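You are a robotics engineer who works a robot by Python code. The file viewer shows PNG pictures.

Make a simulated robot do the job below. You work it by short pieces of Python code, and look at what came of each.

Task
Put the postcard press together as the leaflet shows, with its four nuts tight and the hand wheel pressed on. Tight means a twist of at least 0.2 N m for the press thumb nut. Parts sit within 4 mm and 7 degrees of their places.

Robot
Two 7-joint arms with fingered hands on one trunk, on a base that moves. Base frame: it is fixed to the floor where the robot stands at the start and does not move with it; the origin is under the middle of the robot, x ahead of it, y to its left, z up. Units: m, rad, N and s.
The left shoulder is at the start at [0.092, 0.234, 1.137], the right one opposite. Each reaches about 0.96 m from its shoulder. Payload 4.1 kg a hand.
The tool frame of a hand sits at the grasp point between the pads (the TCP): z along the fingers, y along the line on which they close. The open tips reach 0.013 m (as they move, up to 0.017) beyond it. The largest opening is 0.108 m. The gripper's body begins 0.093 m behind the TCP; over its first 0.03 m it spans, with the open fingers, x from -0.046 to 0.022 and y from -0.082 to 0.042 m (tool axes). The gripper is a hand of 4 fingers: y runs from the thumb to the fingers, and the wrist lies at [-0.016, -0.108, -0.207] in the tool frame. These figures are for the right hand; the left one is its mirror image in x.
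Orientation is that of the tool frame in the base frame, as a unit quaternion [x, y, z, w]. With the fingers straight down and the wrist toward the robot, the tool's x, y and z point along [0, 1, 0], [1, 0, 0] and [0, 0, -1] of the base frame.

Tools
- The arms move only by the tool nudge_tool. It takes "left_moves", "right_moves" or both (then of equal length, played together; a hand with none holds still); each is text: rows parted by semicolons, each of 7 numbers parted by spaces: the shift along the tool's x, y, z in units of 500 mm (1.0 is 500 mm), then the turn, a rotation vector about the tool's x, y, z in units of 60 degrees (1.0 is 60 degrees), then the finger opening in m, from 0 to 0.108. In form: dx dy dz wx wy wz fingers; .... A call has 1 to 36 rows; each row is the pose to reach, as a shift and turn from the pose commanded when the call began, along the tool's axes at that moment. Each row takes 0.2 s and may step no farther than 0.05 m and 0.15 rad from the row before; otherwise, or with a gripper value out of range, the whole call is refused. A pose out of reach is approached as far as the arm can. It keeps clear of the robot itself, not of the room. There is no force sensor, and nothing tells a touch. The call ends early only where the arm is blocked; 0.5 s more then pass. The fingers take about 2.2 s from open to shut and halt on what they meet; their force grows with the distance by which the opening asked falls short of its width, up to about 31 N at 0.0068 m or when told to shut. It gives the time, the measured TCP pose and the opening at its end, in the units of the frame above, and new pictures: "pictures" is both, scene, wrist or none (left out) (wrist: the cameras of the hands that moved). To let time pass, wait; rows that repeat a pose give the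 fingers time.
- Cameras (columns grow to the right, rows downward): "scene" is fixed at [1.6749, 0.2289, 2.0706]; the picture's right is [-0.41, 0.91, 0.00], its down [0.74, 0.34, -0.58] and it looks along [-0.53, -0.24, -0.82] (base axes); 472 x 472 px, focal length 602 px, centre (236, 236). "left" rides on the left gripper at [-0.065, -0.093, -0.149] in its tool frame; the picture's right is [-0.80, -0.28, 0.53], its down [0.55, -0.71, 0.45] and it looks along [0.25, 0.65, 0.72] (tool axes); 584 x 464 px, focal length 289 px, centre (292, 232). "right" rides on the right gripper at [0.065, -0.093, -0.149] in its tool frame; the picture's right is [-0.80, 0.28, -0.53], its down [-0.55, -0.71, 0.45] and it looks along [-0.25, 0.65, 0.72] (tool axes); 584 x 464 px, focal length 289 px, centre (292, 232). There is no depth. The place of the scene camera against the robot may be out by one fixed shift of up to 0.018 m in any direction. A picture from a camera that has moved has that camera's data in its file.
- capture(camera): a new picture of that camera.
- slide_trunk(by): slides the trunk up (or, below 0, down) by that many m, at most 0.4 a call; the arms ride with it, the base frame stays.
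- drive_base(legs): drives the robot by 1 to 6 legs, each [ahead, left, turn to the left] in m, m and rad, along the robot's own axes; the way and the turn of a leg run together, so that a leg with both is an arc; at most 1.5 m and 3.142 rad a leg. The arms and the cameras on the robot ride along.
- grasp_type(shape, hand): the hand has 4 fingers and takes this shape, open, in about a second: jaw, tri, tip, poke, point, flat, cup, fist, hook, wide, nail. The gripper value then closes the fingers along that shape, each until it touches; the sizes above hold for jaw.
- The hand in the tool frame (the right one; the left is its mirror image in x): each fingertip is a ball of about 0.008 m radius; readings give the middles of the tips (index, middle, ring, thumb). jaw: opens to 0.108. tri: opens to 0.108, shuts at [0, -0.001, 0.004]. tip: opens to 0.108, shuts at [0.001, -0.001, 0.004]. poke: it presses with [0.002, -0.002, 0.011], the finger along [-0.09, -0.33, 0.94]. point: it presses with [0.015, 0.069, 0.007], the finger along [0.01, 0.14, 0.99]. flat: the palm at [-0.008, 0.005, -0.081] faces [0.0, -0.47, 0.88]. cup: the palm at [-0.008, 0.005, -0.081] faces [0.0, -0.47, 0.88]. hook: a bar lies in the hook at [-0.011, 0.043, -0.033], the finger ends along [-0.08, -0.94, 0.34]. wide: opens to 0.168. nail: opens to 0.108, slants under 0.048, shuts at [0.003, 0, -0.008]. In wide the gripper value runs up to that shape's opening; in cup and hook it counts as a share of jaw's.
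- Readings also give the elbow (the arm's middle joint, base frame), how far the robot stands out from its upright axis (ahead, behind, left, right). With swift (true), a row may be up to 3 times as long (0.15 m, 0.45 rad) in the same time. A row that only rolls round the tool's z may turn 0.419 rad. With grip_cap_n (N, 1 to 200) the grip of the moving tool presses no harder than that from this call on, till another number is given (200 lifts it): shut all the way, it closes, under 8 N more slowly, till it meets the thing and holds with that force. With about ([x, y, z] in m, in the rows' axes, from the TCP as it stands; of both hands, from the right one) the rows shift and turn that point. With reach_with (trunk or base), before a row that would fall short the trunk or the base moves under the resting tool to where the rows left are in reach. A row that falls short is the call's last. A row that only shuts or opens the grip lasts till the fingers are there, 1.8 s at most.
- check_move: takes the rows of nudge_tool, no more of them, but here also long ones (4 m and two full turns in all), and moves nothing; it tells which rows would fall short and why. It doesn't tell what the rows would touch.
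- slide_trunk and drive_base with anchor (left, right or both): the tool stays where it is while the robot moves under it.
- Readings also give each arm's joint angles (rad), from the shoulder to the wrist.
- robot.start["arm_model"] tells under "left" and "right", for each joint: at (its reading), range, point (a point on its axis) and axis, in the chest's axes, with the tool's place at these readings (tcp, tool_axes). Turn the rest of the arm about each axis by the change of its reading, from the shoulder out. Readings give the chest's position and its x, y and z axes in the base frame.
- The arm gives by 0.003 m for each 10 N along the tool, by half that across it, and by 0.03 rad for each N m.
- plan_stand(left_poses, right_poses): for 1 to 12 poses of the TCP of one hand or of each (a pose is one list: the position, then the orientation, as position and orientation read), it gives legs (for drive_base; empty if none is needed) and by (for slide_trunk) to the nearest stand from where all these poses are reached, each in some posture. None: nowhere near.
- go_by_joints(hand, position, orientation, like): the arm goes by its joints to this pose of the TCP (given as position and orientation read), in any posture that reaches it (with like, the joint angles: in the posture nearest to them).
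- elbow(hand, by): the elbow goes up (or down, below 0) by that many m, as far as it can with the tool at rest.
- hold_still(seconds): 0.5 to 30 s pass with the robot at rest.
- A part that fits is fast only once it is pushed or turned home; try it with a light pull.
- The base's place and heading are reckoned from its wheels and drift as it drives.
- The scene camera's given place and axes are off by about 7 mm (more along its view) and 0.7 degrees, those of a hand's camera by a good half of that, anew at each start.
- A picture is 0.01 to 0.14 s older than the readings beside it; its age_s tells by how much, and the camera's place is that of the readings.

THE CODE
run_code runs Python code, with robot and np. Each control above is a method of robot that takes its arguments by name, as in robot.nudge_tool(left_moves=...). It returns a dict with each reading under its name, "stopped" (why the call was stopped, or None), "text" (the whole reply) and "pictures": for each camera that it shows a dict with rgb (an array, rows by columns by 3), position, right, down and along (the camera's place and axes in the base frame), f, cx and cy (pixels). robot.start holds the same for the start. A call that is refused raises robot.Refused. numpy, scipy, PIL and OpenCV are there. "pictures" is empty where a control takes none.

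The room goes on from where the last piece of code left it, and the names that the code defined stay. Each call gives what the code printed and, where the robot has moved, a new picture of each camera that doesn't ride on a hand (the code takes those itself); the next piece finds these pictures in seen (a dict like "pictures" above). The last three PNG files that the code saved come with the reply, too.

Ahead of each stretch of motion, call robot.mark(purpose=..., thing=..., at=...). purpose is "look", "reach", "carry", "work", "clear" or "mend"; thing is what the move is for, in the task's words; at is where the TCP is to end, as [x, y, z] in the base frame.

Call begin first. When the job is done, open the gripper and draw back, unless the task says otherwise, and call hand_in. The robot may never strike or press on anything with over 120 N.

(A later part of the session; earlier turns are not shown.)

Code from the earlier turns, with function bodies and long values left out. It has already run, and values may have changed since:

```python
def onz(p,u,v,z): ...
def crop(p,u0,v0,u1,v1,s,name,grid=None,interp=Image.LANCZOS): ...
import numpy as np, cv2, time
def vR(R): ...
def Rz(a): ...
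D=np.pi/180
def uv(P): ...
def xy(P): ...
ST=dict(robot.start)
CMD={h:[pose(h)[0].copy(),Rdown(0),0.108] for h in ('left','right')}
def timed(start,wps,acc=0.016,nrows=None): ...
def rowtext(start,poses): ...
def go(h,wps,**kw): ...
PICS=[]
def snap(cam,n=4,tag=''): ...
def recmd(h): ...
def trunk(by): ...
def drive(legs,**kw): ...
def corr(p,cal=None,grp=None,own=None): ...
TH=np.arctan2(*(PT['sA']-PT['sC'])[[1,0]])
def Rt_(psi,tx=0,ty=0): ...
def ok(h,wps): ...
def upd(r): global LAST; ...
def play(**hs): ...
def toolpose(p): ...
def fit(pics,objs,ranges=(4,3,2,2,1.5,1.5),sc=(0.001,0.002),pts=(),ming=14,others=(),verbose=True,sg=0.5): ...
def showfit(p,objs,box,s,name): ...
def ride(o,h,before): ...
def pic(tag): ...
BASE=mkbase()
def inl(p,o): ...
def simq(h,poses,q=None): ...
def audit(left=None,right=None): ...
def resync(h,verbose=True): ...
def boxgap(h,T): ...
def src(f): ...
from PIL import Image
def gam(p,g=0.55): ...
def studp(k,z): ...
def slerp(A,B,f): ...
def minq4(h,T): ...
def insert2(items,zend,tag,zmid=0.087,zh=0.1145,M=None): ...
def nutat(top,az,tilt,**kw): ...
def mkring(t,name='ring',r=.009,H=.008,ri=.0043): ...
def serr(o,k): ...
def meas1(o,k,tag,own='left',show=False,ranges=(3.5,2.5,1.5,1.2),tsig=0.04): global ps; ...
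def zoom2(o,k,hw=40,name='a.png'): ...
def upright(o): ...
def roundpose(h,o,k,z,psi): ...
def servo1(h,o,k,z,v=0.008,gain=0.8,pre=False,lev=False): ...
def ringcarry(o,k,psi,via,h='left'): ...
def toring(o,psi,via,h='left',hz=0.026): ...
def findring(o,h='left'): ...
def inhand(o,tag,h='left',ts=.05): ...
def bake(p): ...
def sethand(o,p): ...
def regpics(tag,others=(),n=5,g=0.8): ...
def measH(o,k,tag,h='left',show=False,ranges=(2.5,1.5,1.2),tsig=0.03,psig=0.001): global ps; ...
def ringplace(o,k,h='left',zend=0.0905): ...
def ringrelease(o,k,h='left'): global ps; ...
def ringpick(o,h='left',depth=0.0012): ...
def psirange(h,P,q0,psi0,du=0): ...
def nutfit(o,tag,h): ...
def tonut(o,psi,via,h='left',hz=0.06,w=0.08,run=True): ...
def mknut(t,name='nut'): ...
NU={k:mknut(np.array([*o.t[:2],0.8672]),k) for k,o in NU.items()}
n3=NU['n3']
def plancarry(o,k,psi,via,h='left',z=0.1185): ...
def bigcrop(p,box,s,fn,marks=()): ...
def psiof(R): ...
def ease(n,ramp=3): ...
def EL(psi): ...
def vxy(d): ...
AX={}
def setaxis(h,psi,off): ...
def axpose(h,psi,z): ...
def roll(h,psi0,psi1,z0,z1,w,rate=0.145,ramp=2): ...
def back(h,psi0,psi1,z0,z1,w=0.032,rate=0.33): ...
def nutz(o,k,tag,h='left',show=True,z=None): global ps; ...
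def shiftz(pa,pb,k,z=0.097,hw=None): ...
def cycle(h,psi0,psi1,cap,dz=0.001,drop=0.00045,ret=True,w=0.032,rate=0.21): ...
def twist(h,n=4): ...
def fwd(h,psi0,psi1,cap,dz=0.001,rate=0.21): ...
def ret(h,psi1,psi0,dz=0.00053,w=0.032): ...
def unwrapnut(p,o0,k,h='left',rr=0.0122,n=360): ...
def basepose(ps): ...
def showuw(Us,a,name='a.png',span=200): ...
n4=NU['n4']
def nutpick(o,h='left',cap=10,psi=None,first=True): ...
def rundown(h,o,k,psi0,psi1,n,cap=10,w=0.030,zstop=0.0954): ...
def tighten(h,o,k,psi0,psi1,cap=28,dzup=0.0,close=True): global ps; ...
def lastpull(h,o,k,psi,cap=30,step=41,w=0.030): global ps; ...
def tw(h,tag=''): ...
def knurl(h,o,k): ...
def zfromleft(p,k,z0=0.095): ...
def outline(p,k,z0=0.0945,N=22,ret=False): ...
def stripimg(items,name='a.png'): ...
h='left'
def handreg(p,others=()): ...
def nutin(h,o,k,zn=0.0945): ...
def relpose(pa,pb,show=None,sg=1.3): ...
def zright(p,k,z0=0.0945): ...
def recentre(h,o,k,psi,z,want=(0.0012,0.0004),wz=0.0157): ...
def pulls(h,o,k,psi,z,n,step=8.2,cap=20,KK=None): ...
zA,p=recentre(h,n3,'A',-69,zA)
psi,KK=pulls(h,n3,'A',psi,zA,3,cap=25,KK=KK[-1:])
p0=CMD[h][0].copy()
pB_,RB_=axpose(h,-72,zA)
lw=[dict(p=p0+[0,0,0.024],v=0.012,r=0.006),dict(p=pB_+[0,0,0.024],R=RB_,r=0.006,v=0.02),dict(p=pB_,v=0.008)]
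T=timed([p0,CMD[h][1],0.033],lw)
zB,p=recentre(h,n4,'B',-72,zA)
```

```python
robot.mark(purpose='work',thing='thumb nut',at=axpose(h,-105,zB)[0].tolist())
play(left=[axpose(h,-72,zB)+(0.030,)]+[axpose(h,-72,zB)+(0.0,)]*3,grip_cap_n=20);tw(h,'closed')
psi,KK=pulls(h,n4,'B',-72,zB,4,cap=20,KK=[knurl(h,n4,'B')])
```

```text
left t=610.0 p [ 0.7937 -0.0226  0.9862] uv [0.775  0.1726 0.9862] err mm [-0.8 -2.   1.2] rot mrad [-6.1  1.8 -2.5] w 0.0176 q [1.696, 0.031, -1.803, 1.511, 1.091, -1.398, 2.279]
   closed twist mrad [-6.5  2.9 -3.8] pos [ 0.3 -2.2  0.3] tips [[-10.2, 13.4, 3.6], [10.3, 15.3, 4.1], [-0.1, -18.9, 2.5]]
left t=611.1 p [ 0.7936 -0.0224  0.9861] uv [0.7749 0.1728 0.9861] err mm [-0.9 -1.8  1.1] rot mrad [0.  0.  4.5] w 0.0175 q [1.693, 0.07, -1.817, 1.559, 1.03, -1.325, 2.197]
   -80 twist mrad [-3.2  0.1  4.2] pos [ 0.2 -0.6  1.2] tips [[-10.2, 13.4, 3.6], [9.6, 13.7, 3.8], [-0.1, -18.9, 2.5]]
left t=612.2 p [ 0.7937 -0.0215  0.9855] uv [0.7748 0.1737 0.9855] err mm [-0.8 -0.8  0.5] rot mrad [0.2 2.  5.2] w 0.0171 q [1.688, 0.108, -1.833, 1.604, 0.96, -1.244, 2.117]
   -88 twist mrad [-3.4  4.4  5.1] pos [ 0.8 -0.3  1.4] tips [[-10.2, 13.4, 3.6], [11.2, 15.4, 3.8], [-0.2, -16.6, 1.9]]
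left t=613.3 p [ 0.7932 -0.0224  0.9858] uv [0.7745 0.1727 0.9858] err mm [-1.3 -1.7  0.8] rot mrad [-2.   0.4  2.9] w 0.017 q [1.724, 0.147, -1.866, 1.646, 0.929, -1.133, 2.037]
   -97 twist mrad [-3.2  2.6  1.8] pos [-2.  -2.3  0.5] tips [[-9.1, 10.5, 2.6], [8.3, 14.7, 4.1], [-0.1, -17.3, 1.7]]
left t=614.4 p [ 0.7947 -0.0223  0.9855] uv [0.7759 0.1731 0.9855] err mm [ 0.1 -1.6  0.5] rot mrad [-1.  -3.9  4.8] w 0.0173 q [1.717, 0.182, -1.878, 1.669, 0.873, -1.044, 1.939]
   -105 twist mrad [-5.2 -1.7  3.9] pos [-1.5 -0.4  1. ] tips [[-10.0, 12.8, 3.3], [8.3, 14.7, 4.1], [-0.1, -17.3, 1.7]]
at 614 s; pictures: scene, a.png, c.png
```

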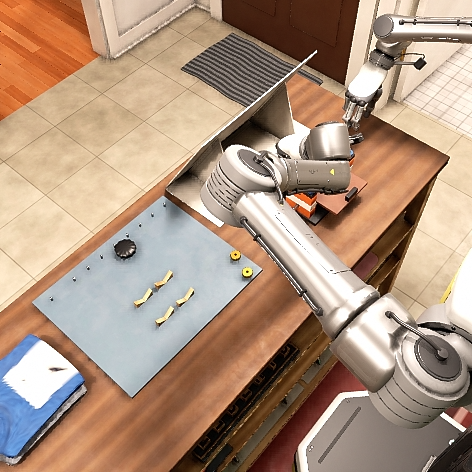

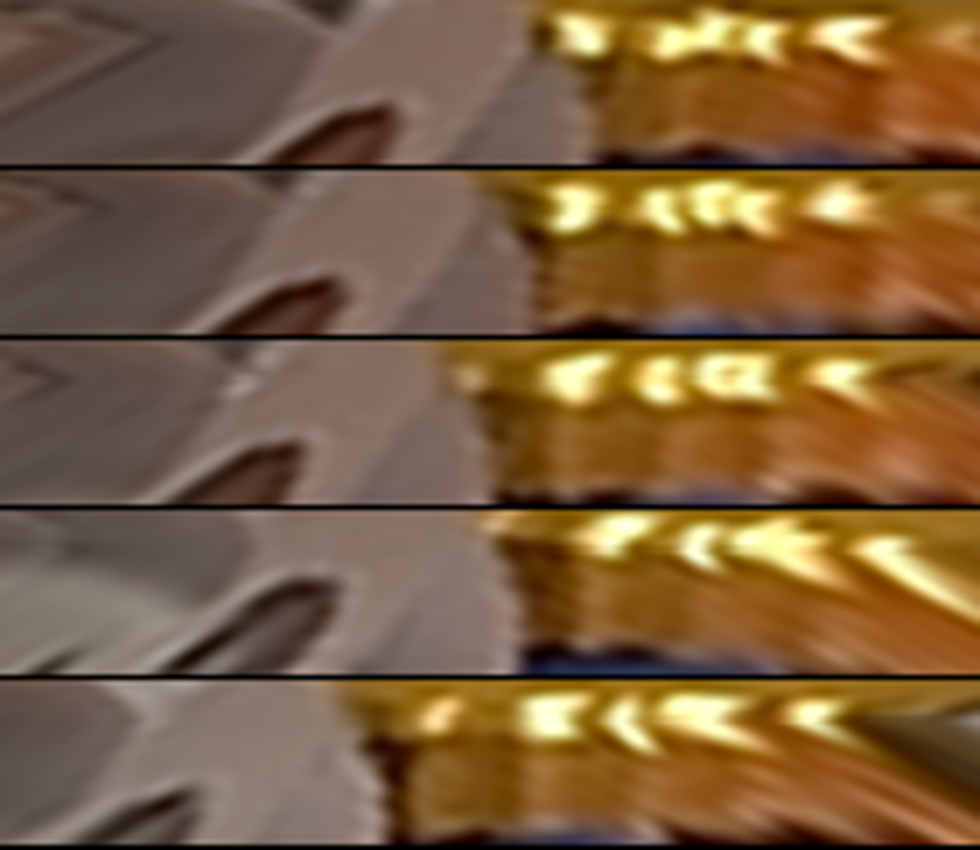

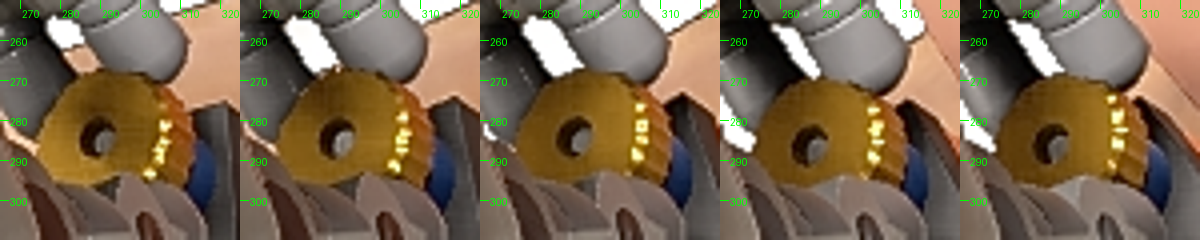

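```python
play(left=roll(h,psi,psi-20,zB,zB,0.0,rate=0.05,ramp=1),grip_cap_n=25);psi-=20;tw(h,'end');KK=KK[-1:]+[knurl(h,n4,'B')]
showuw([K[0] for K in KK],KK[0][1]-10,span=140)
# the press's place, from the resting right hand's camera
def baseplace(cam='right',others=()):
    p=gam(snap(cam,5,cam[0]+'bp%d'%len(PICS)),0.8);BASE.t=xy([0.6996,0.1995,0.8742]);BASE.R=Rz(TH-0.2*D);BASE.sig=np.array([.004,.004,.0005,1e-4,1e-4,.03])
    fit([p],[BASE],ranges=(6,4,3,2,1.5),verbose=False,sc=(1e-5,1e-5),others=others);print(uv(BASE.t),'yaw',(vR(BASE.R)[2]-TH)/D,inl(p,BASE));return p
p=baseplace('right',[n3,n4]);p=baseplace('left',[n3,n4])
for tg_ in('Rn3m','Rn3t','Rn4j','Rn4u','Rn3w'):
    q=gam(pic(tg_),0.8);BASE.t=xy([0.6996,0.1995,0.8742]);BASE.R=Rz(TH-0.2*D);BASE.sig=np.array([.004,.004,.0005,1e-4,1e-4,.03]);fit([q],[BASE],ranges=(6,4,3,2,1.5),verbose=False,sc=(1e-5,1e-5),others=[n3]);print(tg_,uv(BASE.t),'yaw %.2f'%((vR(BASE.R)[2]-TH)/D))
```

```text
left t=616.3 p [ 0.7944 -0.0227  0.9858] uv [0.7757 0.1727 0.9858] err mm [-0.4 -1.8  0.8] rot mrad [-3.6  1.7  5.5] w 0.0167 q [1.7, 0.253, -1.916, 1.681, 0.773, -0.784, 1.684]
   end twist mrad [-5.7  4.8  7.4] pos [ 1.2 -0.8  0.4] tips [[-9.8, 13.0, 4.2], [9.3, 13.6, 3.8], [-0.1, -17.3, 1.7]]
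[0.6994 0.1995 0.8731] yaw -0.23133384641949983 (626, np.float64(0.6884984025559105))
[0.7016 0.1989 0.8749] yaw -0.1647242210486574 (635, np.float64(0.7228346456692913))
Rn3m [0.6995 0.2003 0.8741] yaw 0.09
Rn3t [0.6991 0.2004 0.8743] yaw -0.08
Rn4j [0.7003 0.2012 0.8741] yaw 0.03
Rn4u [0.6984 0.2007 0.8742] yaw -0.12
Rn3w [0.6996 0.1994 0.8729] yaw -0.32
at 616 s; pictures: scene, a.png
```

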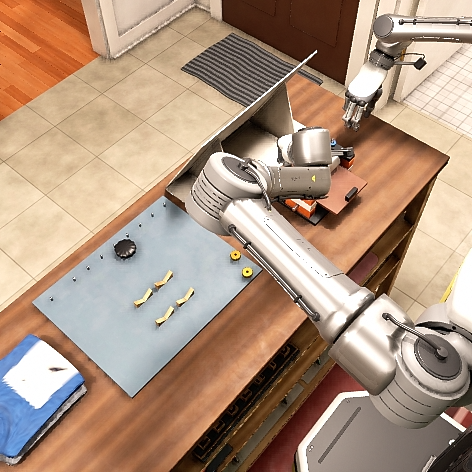

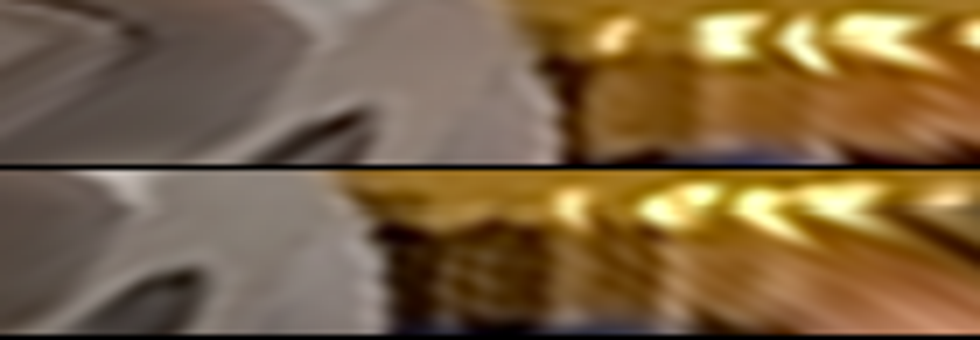

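```python
BT=np.array([0.6996,0.1995,0.8742]);BY=-0.3
import inspect
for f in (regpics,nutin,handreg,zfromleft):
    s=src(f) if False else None
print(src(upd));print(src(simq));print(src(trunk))
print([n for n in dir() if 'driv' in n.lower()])
print(ST['robot x, y, heading'],ST['stands out'],ST['right_elbow'],uv(np.array(ST['right_elbow'])),uv(np.array(ST['chest position'])))
sc=robot.capture(camera='scene')['pictures']['scene'];sc['cam']='scene'
for px in((225,20),(300,62),(362,88),(420,110),(465,135)): print(px,uv(onz(corr(sc),px[0],px[1],0)))
for px in((315,77),(448,160)): print(px,uv(onz(corr(sc),px[0],px[1],0.8635)))
```

```text
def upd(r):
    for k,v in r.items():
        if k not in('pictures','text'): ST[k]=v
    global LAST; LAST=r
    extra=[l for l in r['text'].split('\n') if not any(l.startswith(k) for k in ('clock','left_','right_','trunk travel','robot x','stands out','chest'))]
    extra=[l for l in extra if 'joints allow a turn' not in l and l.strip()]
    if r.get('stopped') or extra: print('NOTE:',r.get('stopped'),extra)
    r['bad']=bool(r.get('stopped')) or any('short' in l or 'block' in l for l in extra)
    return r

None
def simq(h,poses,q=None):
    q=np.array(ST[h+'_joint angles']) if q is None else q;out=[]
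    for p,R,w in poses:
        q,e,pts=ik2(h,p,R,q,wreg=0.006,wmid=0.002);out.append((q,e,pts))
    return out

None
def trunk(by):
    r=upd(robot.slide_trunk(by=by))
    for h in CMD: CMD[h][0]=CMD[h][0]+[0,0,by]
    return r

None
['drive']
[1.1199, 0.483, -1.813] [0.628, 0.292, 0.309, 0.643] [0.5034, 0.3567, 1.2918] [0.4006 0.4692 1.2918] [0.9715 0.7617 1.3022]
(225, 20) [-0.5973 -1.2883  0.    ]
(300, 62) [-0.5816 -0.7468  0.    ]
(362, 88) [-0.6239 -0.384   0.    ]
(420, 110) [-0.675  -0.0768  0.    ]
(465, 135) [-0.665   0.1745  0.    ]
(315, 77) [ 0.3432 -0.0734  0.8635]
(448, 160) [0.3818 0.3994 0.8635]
at 616 s; pictures: none, as the robot has not moved
```

```python
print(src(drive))
def resetbase(sig=(1e-5,)*6): BASE.t=xy(BT);BASE.R=Rz(TH+BY*D);BASE.sig=np.array(sig,float)
def regpics(tag,others=(),n=5,g=0.8):
    tl={h:recmd(h) for h in CMD};pp=[gam(snap(c,n,c[0].upper()+tag),g) for c in('left','right')]
    for p in pp: p['tools']=tl
    resetbase([1e-4]*3+[1e-4,1e-4,1e-3])
    fit(pp,[BASE],ranges=(6,4,3,2,1.5),verbose=False,sc=(.002,.003),others=others);own=[(p['own']*1000).round(1).tolist() for p in pp]
    pp=[bake(p) for p in pp];tl={h:toolpose(p) for h,p in zip(('left','right'),pp)}
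    for p in pp: p['tools']=tl
    return pp,own
def nutin(h,o,k,zn=0.0945):
    p=gam(snap(h,5,h[0]+'ni%d'%len(PICS)),0.8);q=dict(p);resetbase()
    o.t=studp(k,zn);o.R=BASE.R.copy();fit([q],[BASE],ranges=(6,4,3,2,1.5),verbose=False,sc=(.002,.003),others=[o]);q=bake(q)
    o.sig=np.array([.003,.003,1e-5,1e-4,1e-4,1e-4]);fit([q],[o],ranges=(4,3,2,1.5,1.2),sc=(1e-5,1e-5),verbose=False);t,R=toolpose(q);it=(o.t-t)@R
    print('   nut in tool',(it*1000).round(1),inl(q,o),'rel stud',(serr(o,k)[0]*1000).round(1));return it,p
resetbase()
n1,n2=NU['n1'],NU['n2'];h='left';pl0=CMD[h][0].copy();Rg=Rt_(-90);ppre=n2.t+[0,0,0.06];zf=1.012
lw=[dict(p=np.array([pl0[0],pl0[1],zf]),v=0.015,r=0.01),dict(p=xy([0.93,0.172,zf]),R=slerp(CMD[h][1],Rg,0.8),r=0.05,w=0.045),dict(p=ppre+[0,0,0.02],R=Rg,r=0.02,w=0.05),dict(p=ppre,v=0.018)]
T=timed([pl0,CMD[h][1],0.034],lw);print(len(T),'min q4 %.2f box %.3f'%(minq4(h,T),boxgap(h,T)));audit(left=T);assert ok(h,lw)
pc=gam(snap(h,6,'lBclosed'),0.8)
robot.mark(purpose='clear',thing='thumb nut',at=(pl0+[0,0,0.03]).tolist())
play(left=[(pl0,CMD[h][1],0.034)]);print(relpose(pc,gam(snap(h,6,'lBopen'),0.8)))
robot.mark(purpose='reach',thing='thumb nut',at=(n2.t+[0,0,0.015]).tolist())
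play(left=T);resync(h)
p=nutfit(n2,'n2a','left');showfit(p,[n2,n1],(250,230,450,420),5,'a.png')
```

```text
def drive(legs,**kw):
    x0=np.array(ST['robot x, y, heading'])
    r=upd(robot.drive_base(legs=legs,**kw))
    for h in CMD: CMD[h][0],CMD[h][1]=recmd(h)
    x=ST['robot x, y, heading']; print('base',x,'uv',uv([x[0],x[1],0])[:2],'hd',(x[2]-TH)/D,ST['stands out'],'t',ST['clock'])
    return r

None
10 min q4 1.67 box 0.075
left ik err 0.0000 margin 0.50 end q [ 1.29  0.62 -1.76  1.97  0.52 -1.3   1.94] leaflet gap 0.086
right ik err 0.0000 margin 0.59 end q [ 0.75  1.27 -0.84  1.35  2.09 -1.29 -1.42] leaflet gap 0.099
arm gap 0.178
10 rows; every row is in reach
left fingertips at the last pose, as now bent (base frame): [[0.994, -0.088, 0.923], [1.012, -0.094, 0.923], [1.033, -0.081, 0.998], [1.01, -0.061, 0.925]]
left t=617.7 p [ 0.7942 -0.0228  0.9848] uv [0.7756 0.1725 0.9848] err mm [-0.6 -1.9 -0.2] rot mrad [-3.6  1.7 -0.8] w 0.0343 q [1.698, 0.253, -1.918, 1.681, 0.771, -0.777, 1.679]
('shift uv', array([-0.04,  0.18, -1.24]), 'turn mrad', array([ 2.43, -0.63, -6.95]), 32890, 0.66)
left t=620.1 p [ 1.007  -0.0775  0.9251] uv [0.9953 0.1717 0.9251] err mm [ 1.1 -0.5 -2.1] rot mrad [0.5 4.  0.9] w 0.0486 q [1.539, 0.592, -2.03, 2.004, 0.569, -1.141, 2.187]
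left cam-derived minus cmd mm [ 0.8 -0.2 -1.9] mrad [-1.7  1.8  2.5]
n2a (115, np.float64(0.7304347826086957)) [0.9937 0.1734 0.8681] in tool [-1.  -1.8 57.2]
at 620 s; pictures: scene, a.png
```

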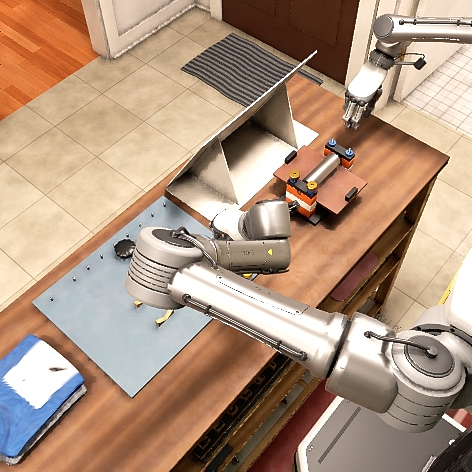

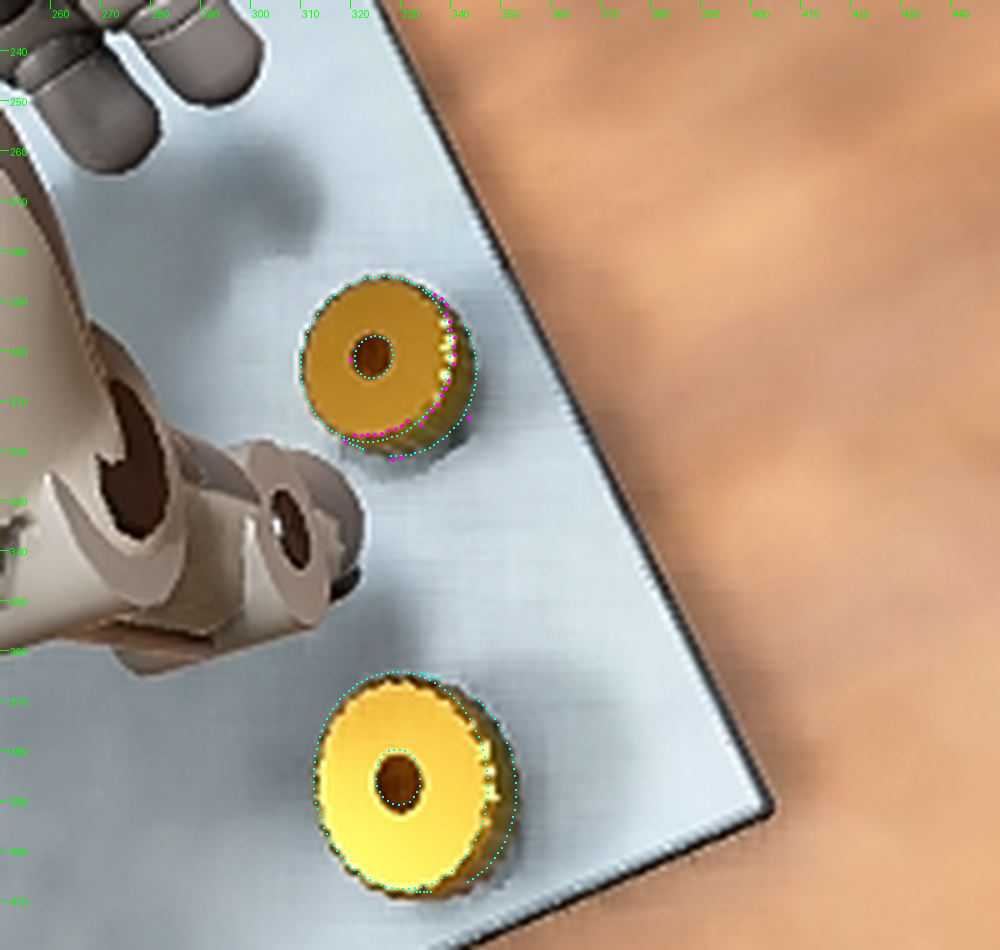

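```python
print(nutpick(n2,'left',10,psi=-90,first=False))
```

```text
left t=621.9 p [ 1.0054 -0.0739  0.8865] uv [0.9929 0.1748 0.8865] err mm [-0.2  0.4  1.6] rot mrad [0.5 4.  0.9] w 0.0372 q [1.445, 0.536, -2.053, 1.915, 0.49, -1.131, 2.208]
left cam-derived minus cmd mm [-0.   0.1  0.1] mrad [-1.5  3.   2. ]
n2c (116, np.float64(0.7413793103448276)) [0.9943 0.174  0.8676] in tool [ 1.3  0.5 17.4]
left t=622.4 p [ 1.0064 -0.0747  0.8837] uv [0.994  0.1742 0.8837] err mm [-0.2 -0.7  0.4] rot mrad [0.5 4.  0.9] w 0.0372 q [1.44, 0.538, -2.054, 1.913, 0.483, -1.131, 2.21]
left t=624.9 p [ 1.0064 -0.0744  0.884 ] uv [0.9939 0.1745 0.884 ] err mm [-0.2 -0.4  0.7] rot mrad [0.5 4.  0.9] w 0.0188 q [1.44, 0.538, -2.054, 1.915, 0.483, -1.133, 2.21]
tips [[-0.0091, 0.0172, 0.0043], [0.0094, 0.0171, 0.0039], [0.0267, -0.0054, -0.0712], [0.0007, -0.0158, 0.0028]]
n2d (59, np.float64(0.576271186440678)) [0.9942 0.1717 0.8681] in tool [-0.5  2.4 16.4]
True
at 625 s; pictures: scene, a.png
```

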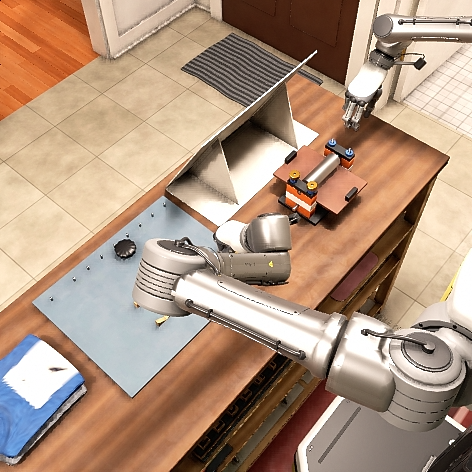

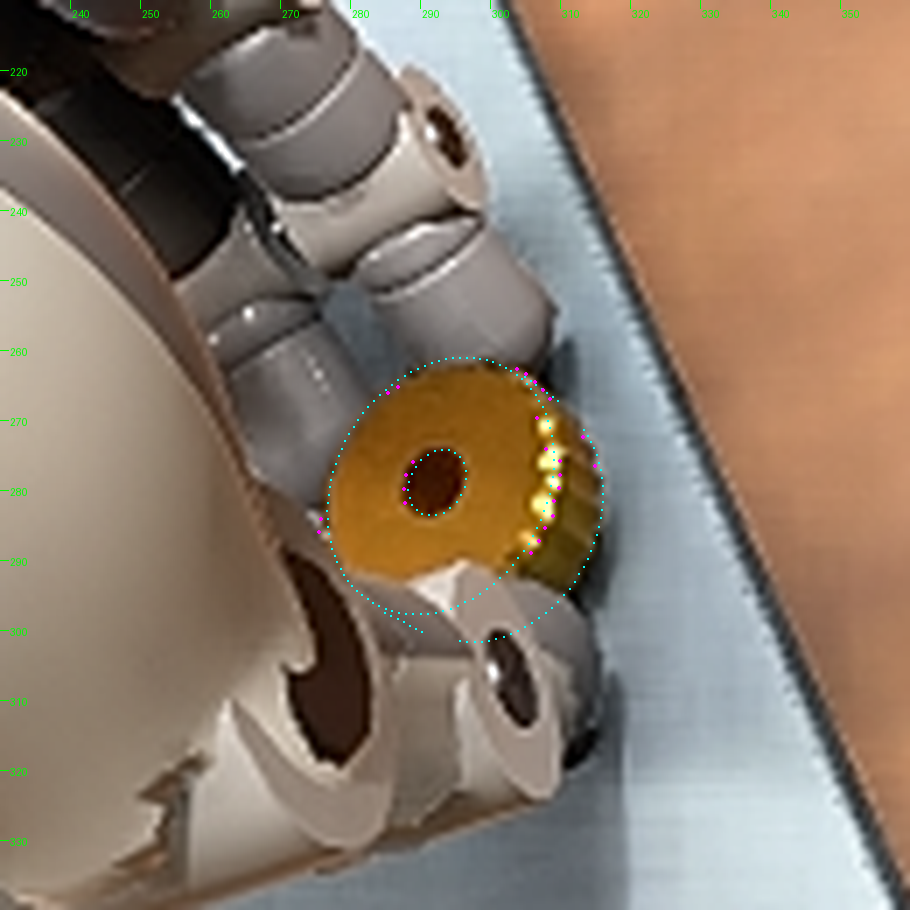

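```python
h='left';robot.mark(purpose='carry',thing='thumb nut',at=(studp('D',0.0985)+[0,0,0.016]).tolist())
pl0=CMD[h][0].copy();b=recmd(h)
lw=[dict(p=pl0+[0,0,0.03],v=0.012,r=0.015),dict(p=xy([0.975,0.178,1.02]),R=Rt_(-70),v=0.035)];assert ok(h,lw)
go(h,lw)
cm={k:[CMD[k][0].copy(),CMD[k][1].copy()] for k in CMD};x0=np.array(ST['robot x, y, heading'])
r=drive([[0,-0.155,0]]);x1=np.array(ST['robot x, y, heading']);dR=Rz(x1[2]-x0[2])
for k in CMD:
    pn=dR@(cm[k][0]-[x0[0],x0[1],0])+[x1[0],x1[1],0];print(k,'reading minus carried command mm',((CMD[k][0]-pn)*1000).round(1),(vR(CMD[k][1]@(dR@cm[k][1]).T)*1000).round(1));CMD[k][0]=pn;CMD[k][1]=dR@cm[k][1]
ride(n2,h,b);print(uv(CMD['left'][0]),psiof(CMD['left'][1]),uv(CMD['right'][0]))
p=gam(snap('right',5,'Rdrv'),0.8);resetbase([.006,.006,.0005,1e-4,1e-4,.03]);fit([p],[BASE],ranges=(8,6,4,3,2,1.5),verbose=False,sc=(1e-5,1e-5));print(uv(BASE.t),'yaw',(vR(BASE.R)[2]-TH)/D,inl(p,BASE))
showfit(p,[BASE],(200,0,450,220),5,'a.png')
```

```text
7 rows; every row is in reach
left fingertips at the last pose, as now bent (base frame): [[0.982, -0.086, 1.016], [1.0, -0.083, 1.016], [1.015, -0.06, 1.091], [0.987, -0.052, 1.017]]
left t=626.8 p [ 0.9867 -0.0682  1.019 ] uv [0.9733 0.1757 1.019 ] err mm [-2.2 -1.8 -1. ] rot mrad [ 3.9  2.2 -5.4] w 0.0185 q [1.669, 0.55, -1.845, 2.063, 0.946, -1.431, 2.353]
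base [0.9767, 0.5189, -1.813] uv [0.8197 0.7424] hd -89.69107110295278 [0.624, 0.292, 0.363, 0.644] t 628.9
left reading minus carried command mm [-5.7  2.1  0.8] [ 2.4  0.6 -5.7]
right reading minus carried command mm [-5.2  3.3 -0.3] [ 0.5 -1.1  0.3]
[0.8274 0.1777 1.02  ] -70.0 [0.3474 0.1747 0.955 ]
[0.6976 0.2007 0.8739] yaw -0.11337387669107288 (681, np.float64(0.7430249632892805))
at 629 s; pictures: scene, a.png
```

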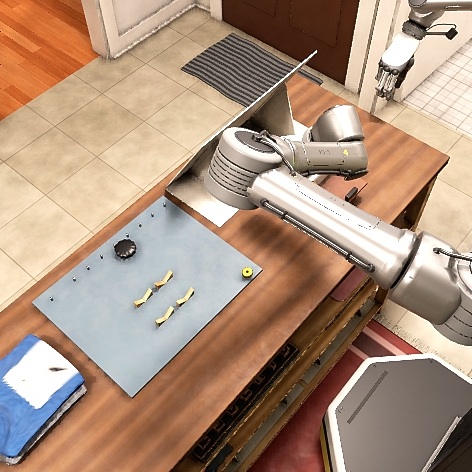

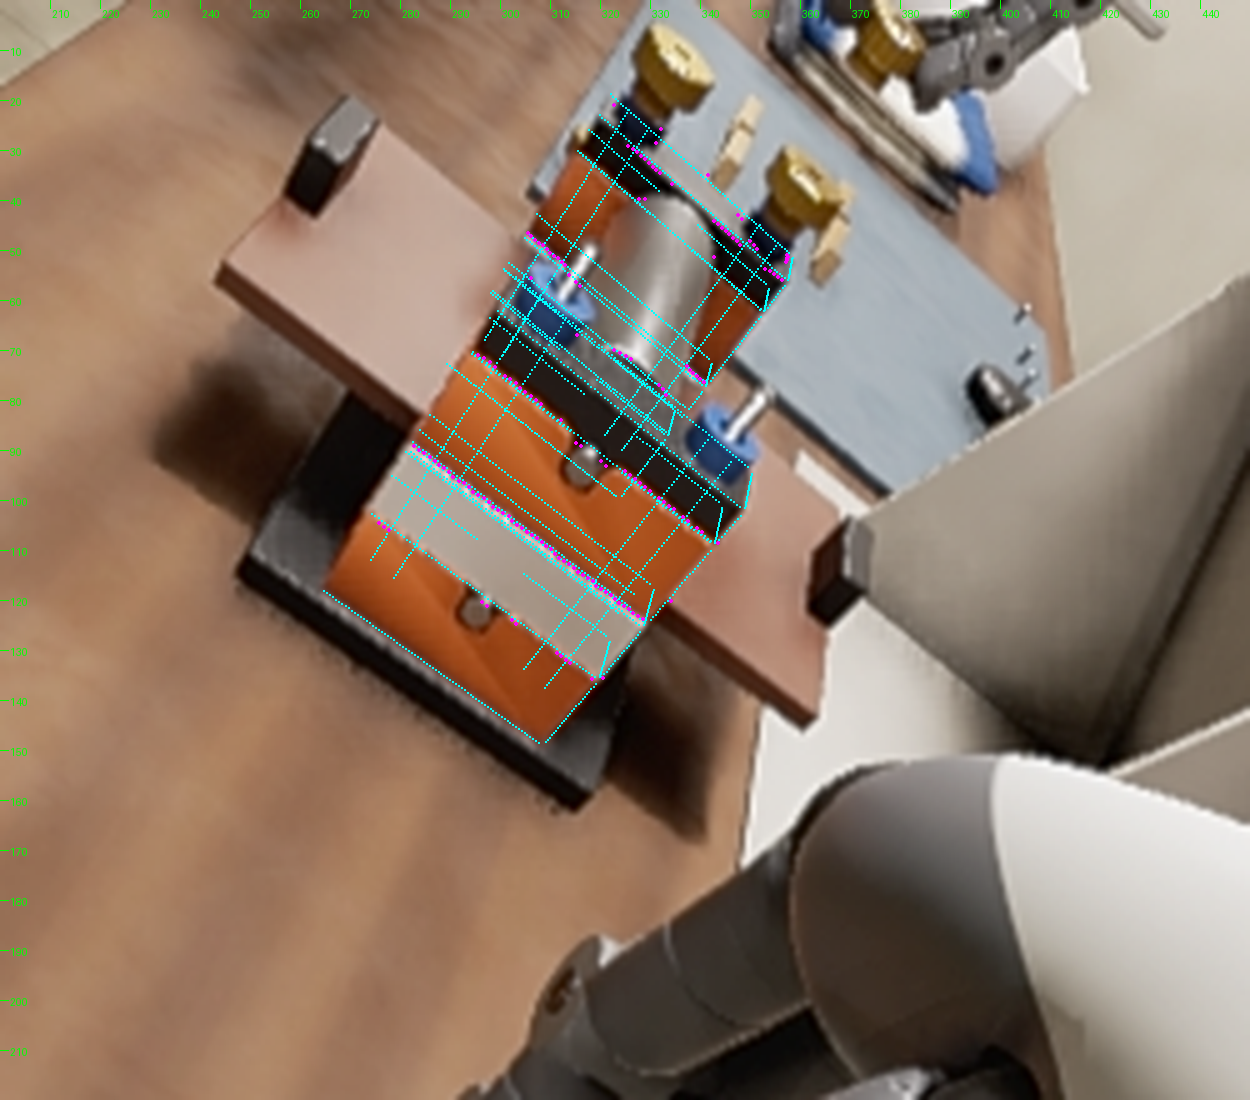

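```python
for k in CMD: CMD[k][0]=CMD[k][0]+[-0.005,0.0033,0]
BT=np.array([0.698,0.2005,0.8742]);BY=-0.2;resetbase()
t,R=recmd(h);n2.tool=(n2.tool[0]+np.array([0.0003,0.0004,0.0009]),n2.tool[1]);n2.t=t+R@n2.tool[0];n2.R=R@n2.tool[1]
pL,RL=roundpose(h,n2,'D',0.1155,-42);print(uv(pL),psiof(RL),RL[:,2])
lw=[dict(p=np.array([pL[0],pL[1],1.019]),R=RL,r=0.01,v=0.04),dict(p=pL,v=0.008)]
T=timed(CMD[h],lw);print(len(T),'min q4 %.2f box %.3f'%(minq4(h,T),boxgap(h,T)));audit(left=T);assert ok(h,lw)
b=recmd(h);play(left=T);ride(n2,h,b);resync(h)
ps=measH(n2,'D','n2e','left',show=True)
```

```text
[0.618  0.1781 1.0062] -42.000000000000014 [ 0. -0. -1.]
9 min q4 1.23 box 0.124
left ik err 0.0001 margin 0.27 end q [ 1.81 -0.13 -1.8   1.23  1.5  -1.56  2.54] leaflet gap 0.096
right ik err 0.0000 margin 0.59 end q [ 0.75  1.28 -0.86  1.36  2.11 -1.27 -1.42] leaflet gap 0.191
arm gap 0.117
9 rows; every row is in reach
left fingertips at the last pose, as now bent (base frame): [[0.643, -0.002, 1.002], [0.658, 0.01, 1.002], [0.661, 0.037, 1.078], [0.632, 0.032, 1.003]]
left t=631.9 p [0.6416 0.0191 1.0061] uv [0.6174 0.1758 1.0061] err mm [-1.2 -2.1 -0.1] rot mrad [ 8.2  0.4 -6.1] w 0.0193 q [1.689, -0.112, -1.663, 1.241, 1.325, -1.693, 2.517]
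left cam-derived minus cmd mm [-0.3 -2.  -0.2] mrad [ 5.2 -0.6 -6.1]
n2e [(515, 0.88), (57, 0.79), (635, 0.79), (40, 0.92)] rel stud [ -4.2  -1.1 114.7] tilt [ 2.  -0.2] slip [-0.4 -0.4 -0.3]
at 632 s; pictures: scene, a.png
```

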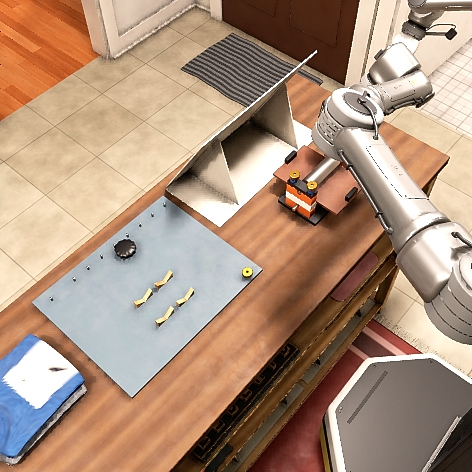

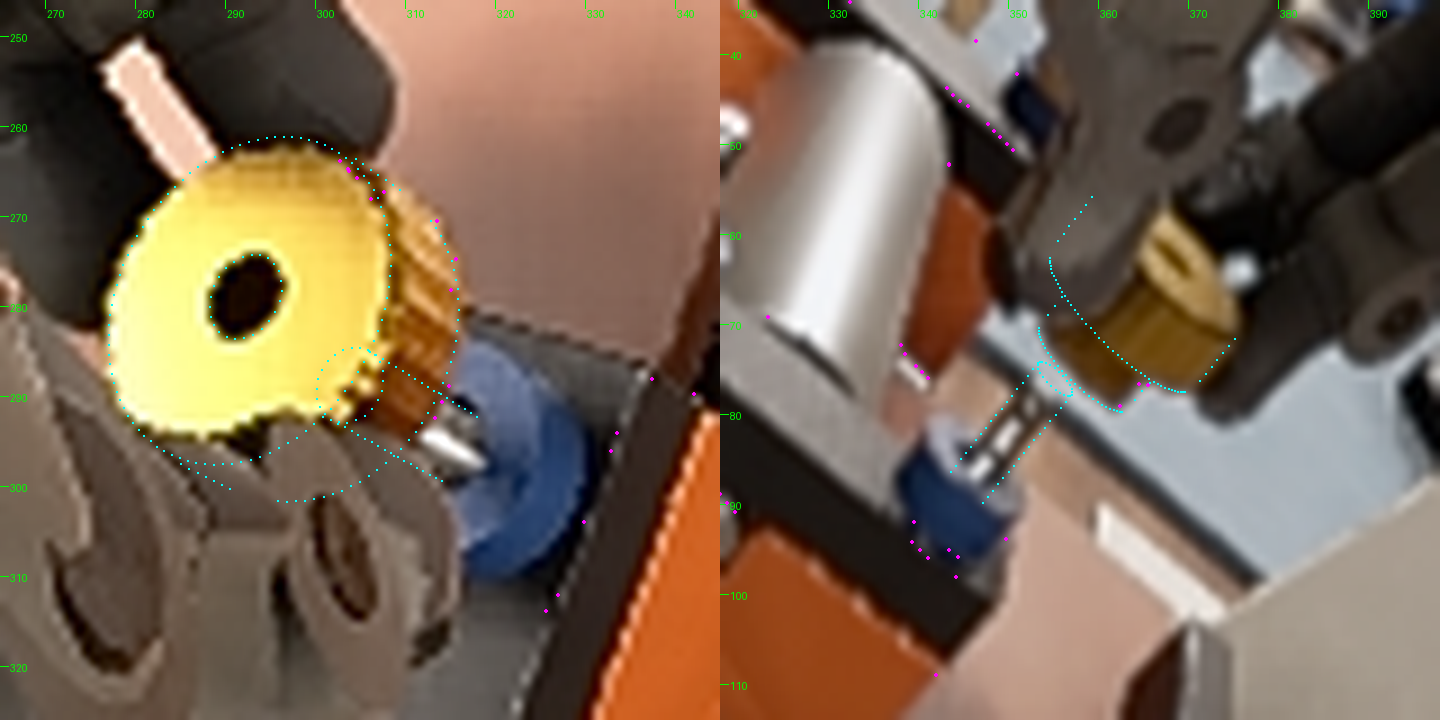

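```python
servo1('left',n2,'D',0.1100,v=0.005,gain=0.88);resync('left')
ps=measH(n2,'D','n2f','left',show=True)
```

```text
left t=632.8 p [0.6446 0.0183 1.0015] uv [0.6205 0.1757 1.0015] err mm [-2.  -3.  -0.1] rot mrad [ 8.2  0.4 -8. ] w 0.0187 q [1.681, -0.103, -1.67, 1.257, 1.318, -1.689, 2.527]
left cam-derived minus cmd mm [-1.2 -2.9  0.2] mrad [ 5.   1.6 -5.6]
n2f [(515, 0.88), (52, 0.81), (630, 0.8), (39, 0.69)] rel stud [  0.1  -0.5 108.8] tilt [2.8 0.7] slip [0.1 0.2 1.1]
at 633 s; pictures: scene, a.png
```

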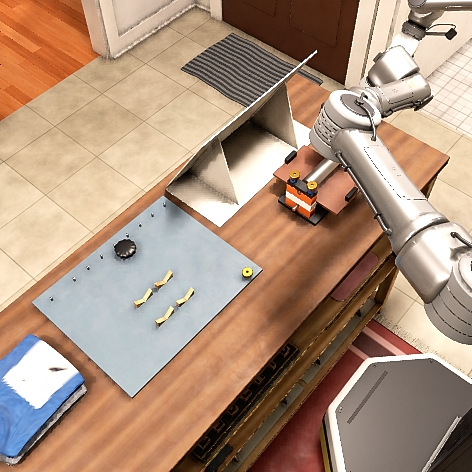

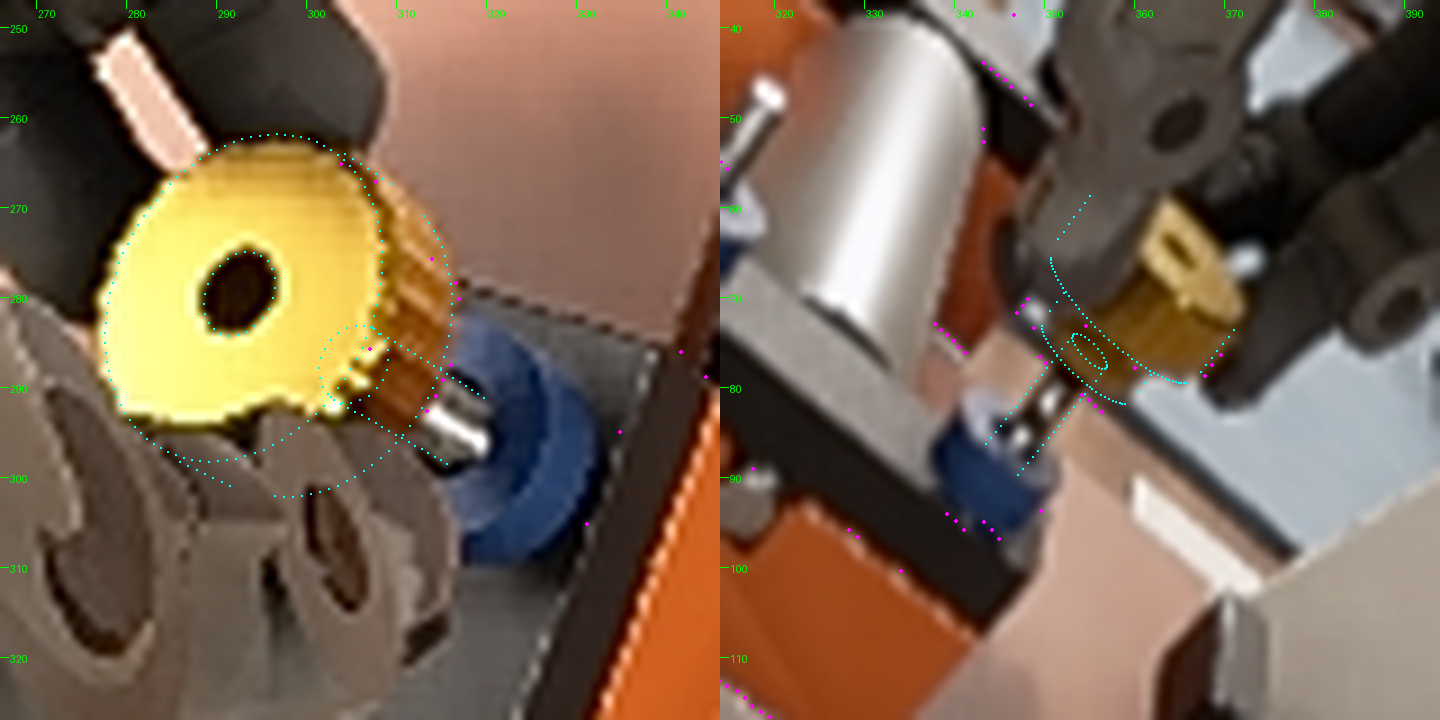

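```python
def slideon(o,k,d0):
    global ps
    q=serr(o,k)[0];b=recmd('left');p0=CMD['left'][0].copy();d=vxy([d0[0],d0[1],0])
    go('left',[dict(p=p0+d+[0,0,-0.001],v=0.002),dict(p=p0+d+[0,0,0.1025-q[2]],v=0.002)]);ride(o,'left',b);resync('left')
    ps=measH(o,k,o.name+'g','left',show=True,psig=0.0015);q=serr(o,k)[0]
    if q[2]>0.1048 or np.abs(q[:2]).max()>0.0013: return False
    b=recmd('left');p0=CMD['left'][0].copy()
    go('left',[dict(p=p0+[0,0,0.0986-q[2]-0.0022],v=0.002)]);ride(o,'left',b);resync('left')
    ps=measH(o,k,o.name+'i','left',show=True,psig=0.0015);print(o.tool[0]*1000);return True
print(slideon(n2,'D',(0.0001,0.0004)))
```

```text
left t=634.1 p [0.6448 0.0187 0.9955] uv [0.6206 0.1762 0.9955] err mm [-2.  -2.9  0.3] rot mrad [ 6.9 -2.1 -6.1] w 0.0183 q [1.677, -0.115, -1.688, 1.241, 1.323, -1.672, 2.529]
left cam-derived minus cmd mm [-1.2 -4.4  0.7] mrad [ 3.6  0.3 -5.5]
n2g [(515, 0.88), (47, 0.68), (624, 0.79), (56, 0.8)] rel stud [ -0.5  -0.7 104.5] tilt [ 0.6 -3.5] slip [0. 0. 0.]
left t=635.6 p [0.6458 0.0196 0.9898] uv [0.6213 0.1773 0.9898] err mm [-1.  -2.   2.7] rot mrad [ 3.8  1.2 -3.6] w 0.0147 q [1.667, -0.119, -1.696, 1.239, 1.312, -1.669, 2.534]
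left cam-derived minus cmd mm [-0.6 -2.6  2.5] mrad [ 0.7 -0.2 -5.1]
n2i [(507, 0.88), (46, 0.8), (604, 0.77), (59, 0.85)] rel stud [-0.7 -0.5 98.5] tilt [1.8 1.9] slip [-1.1  0.3 -0.7]
[-1.6187  2.7916 17.4211]
True
at 636 s; pictures: scene, a.png
```

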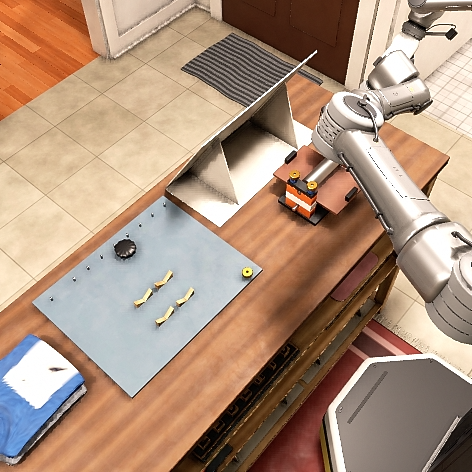

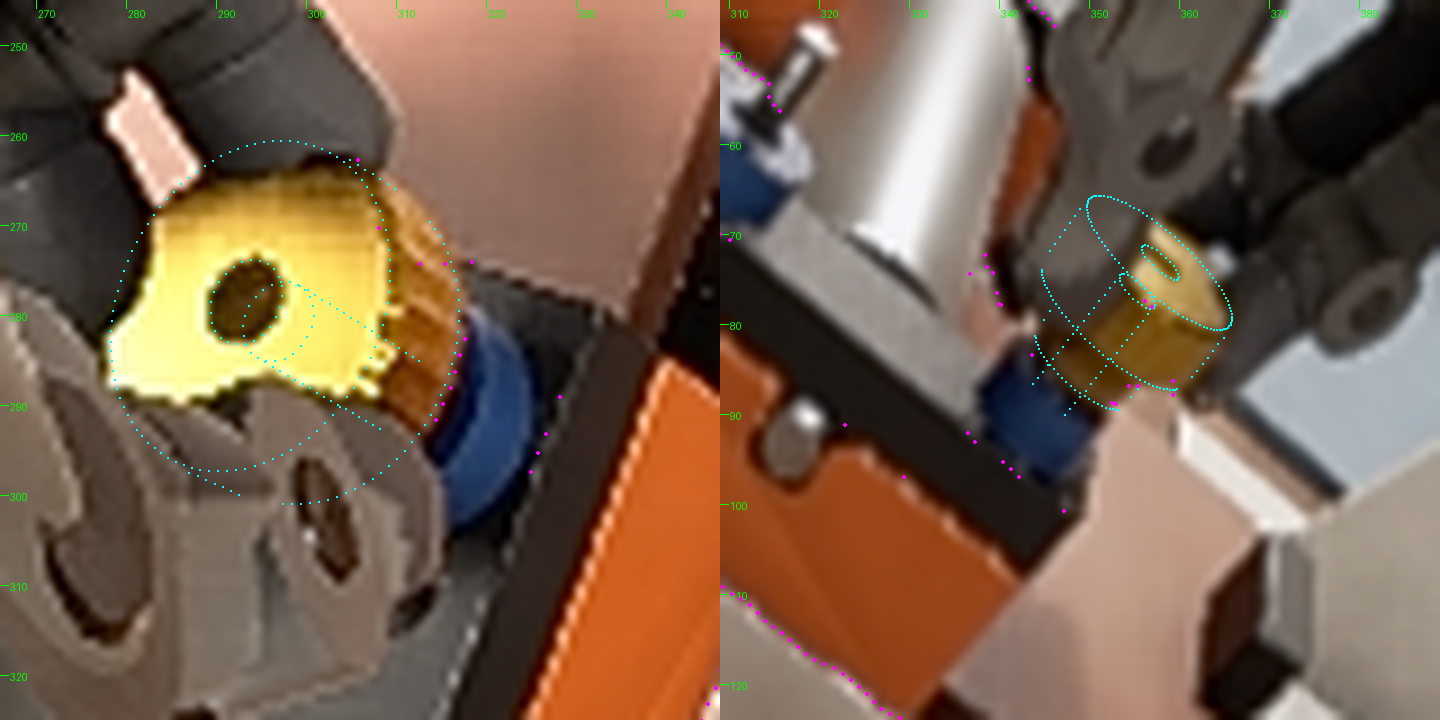

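```python
h='left';setaxis(h,-42,(-0.0013,0.0025));z0=CMD[h][0][2]+0.0005;AX[h]['off']=np.array([0.0004,0.0003,0])
T=roll(h,-42,-212,z0,z0,0.0);print(len(T),minq4(h,T),boxgap(h,T));audit(left=T)
r=robot.check_move(left_moves=rowtext(CMD[h],T));assert 'short' not in r['text'] and minq4(h,T)>0.85
robot.mark(purpose='work',thing='thumb nut',at=T[-1][0].tolist())
play(left=[(CMD[h][0]+[0,0,0.0005],CMD[h][1],0.030),axpose(h,-42,z0)+(0.030,)]);nutz(n2,'D','n2j',z=0.0985,show=False)
t,R=toolpose(ps[0]);it=(n2.t-t)@R
if np.abs(it[:2]).max()<0.002 and abs(it[2]-0.0152)<0.002:
    cycle(h,-42,-212,10,dz=0.002,w=0.030,rate=0.18);nutz(n2,'D','n2k',z=0.098)
```

```text
22 1.0629748841636 0.05825737496974714
left ik err 0.0003 margin 0.29 end q [ 1.4   0.11 -1.25  1.06  1.93 -1.16 -1.07] leaflet gap 0.043
right ik err 0.0000 margin 0.59 end q [ 0.66  1.23 -0.69  1.36  2.   -1.34 -1.39] leaflet gap 0.191
arm gap 0.115
left t=637.4 p [0.6456 0.0169 0.9882] uv [0.6218 0.1746 0.9882] err mm [-1.  -2.   0.6] rot mrad [ 3.8  1.2 -3.6] w 0.031 q [1.663, -0.12, -1.7, 1.227, 1.311, -1.663, 2.524]
n2j [(492, 0.86), (90, 0.59), (579, 0.79), (92, 0.9)] rel stud [-0.33  0.3  98.76] in tool [ 1.8 -0.4 16. ] own [[-3.6, 1.5, -1.1, -2.3, -7.9, -1.7], [-0.3, -1.7, -1.6, 1.2, -4.1, 0.1]]
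left t=645.8 p [0.6451 0.0168 0.9882] uv [0.6213 0.1744 0.9882] err mm [-1.5 -2.1  1. ] rot mrad [-1.3 -2.5 -9.9] w 0.0283 q [1.693, -0.122, -1.723, 1.232, 1.344, -1.642, 2.531]
n2k [(490, 0.88), (87, 0.64), (578, 0.81), (86, 0.84)] rel stud [-0.5   0.31 98.36] in tool [ 2.3 -0.5 16.2] own [[-2.1, 1.9, -2.5, -4.2, -8.1, -1.3], [-0.8, -1.7, -1.3, 2.5, -4.2, -0.2]]
at 646 s; pictures: scene, a.png
```

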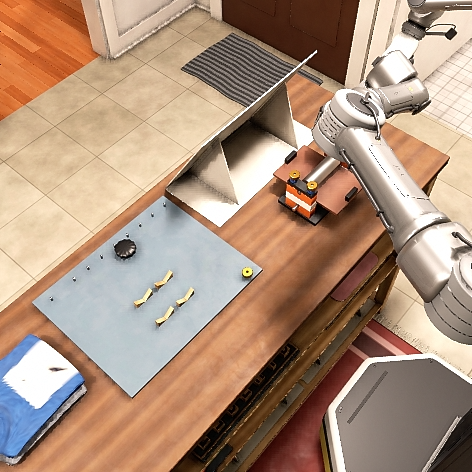

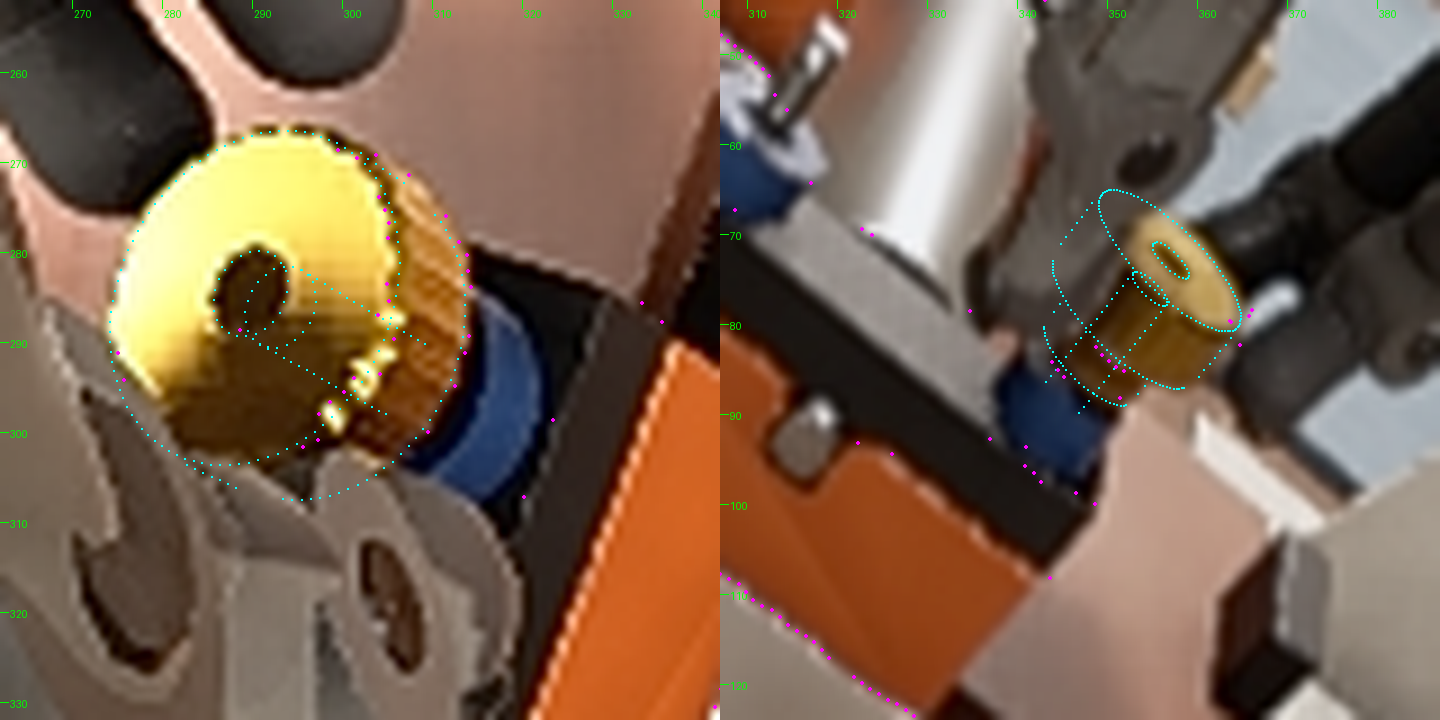

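```python
AX[h]['P']=AX[h]['P']+Rt_(-42)@np.array([0.0015,-0.0006,0]);CMD[h][0]=CMD[h][0]
zs=rundown('left',n2,'D',-42,-212,7,zstop=0.0950)
```

```text
left t=652.9 p [0.6461 0.02   0.9849] uv [0.6215 0.1777 0.9849] err mm [-1.5 -0.2 -1.8] rot mrad [ 0.  0. -8.] w 0.0316 q [1.693, -0.119, -1.726, 1.248, 1.346, -1.639, 2.546]
n2r429 [(486, 0.85), (117, 0.62), (569, 0.77), (102, 0.86)] rel stud [-0.63  0.1  97.96] in tool [-0.8  1.7 13.9] own [[-4.2, 0.7, 0.1, -4.4, -9.0, -2.1], [0.5, -1.8, 0.0, 0.7, -2.8, 0.6]]
[98.36 97.96]
at 653 s; pictures: scene, a.png
```

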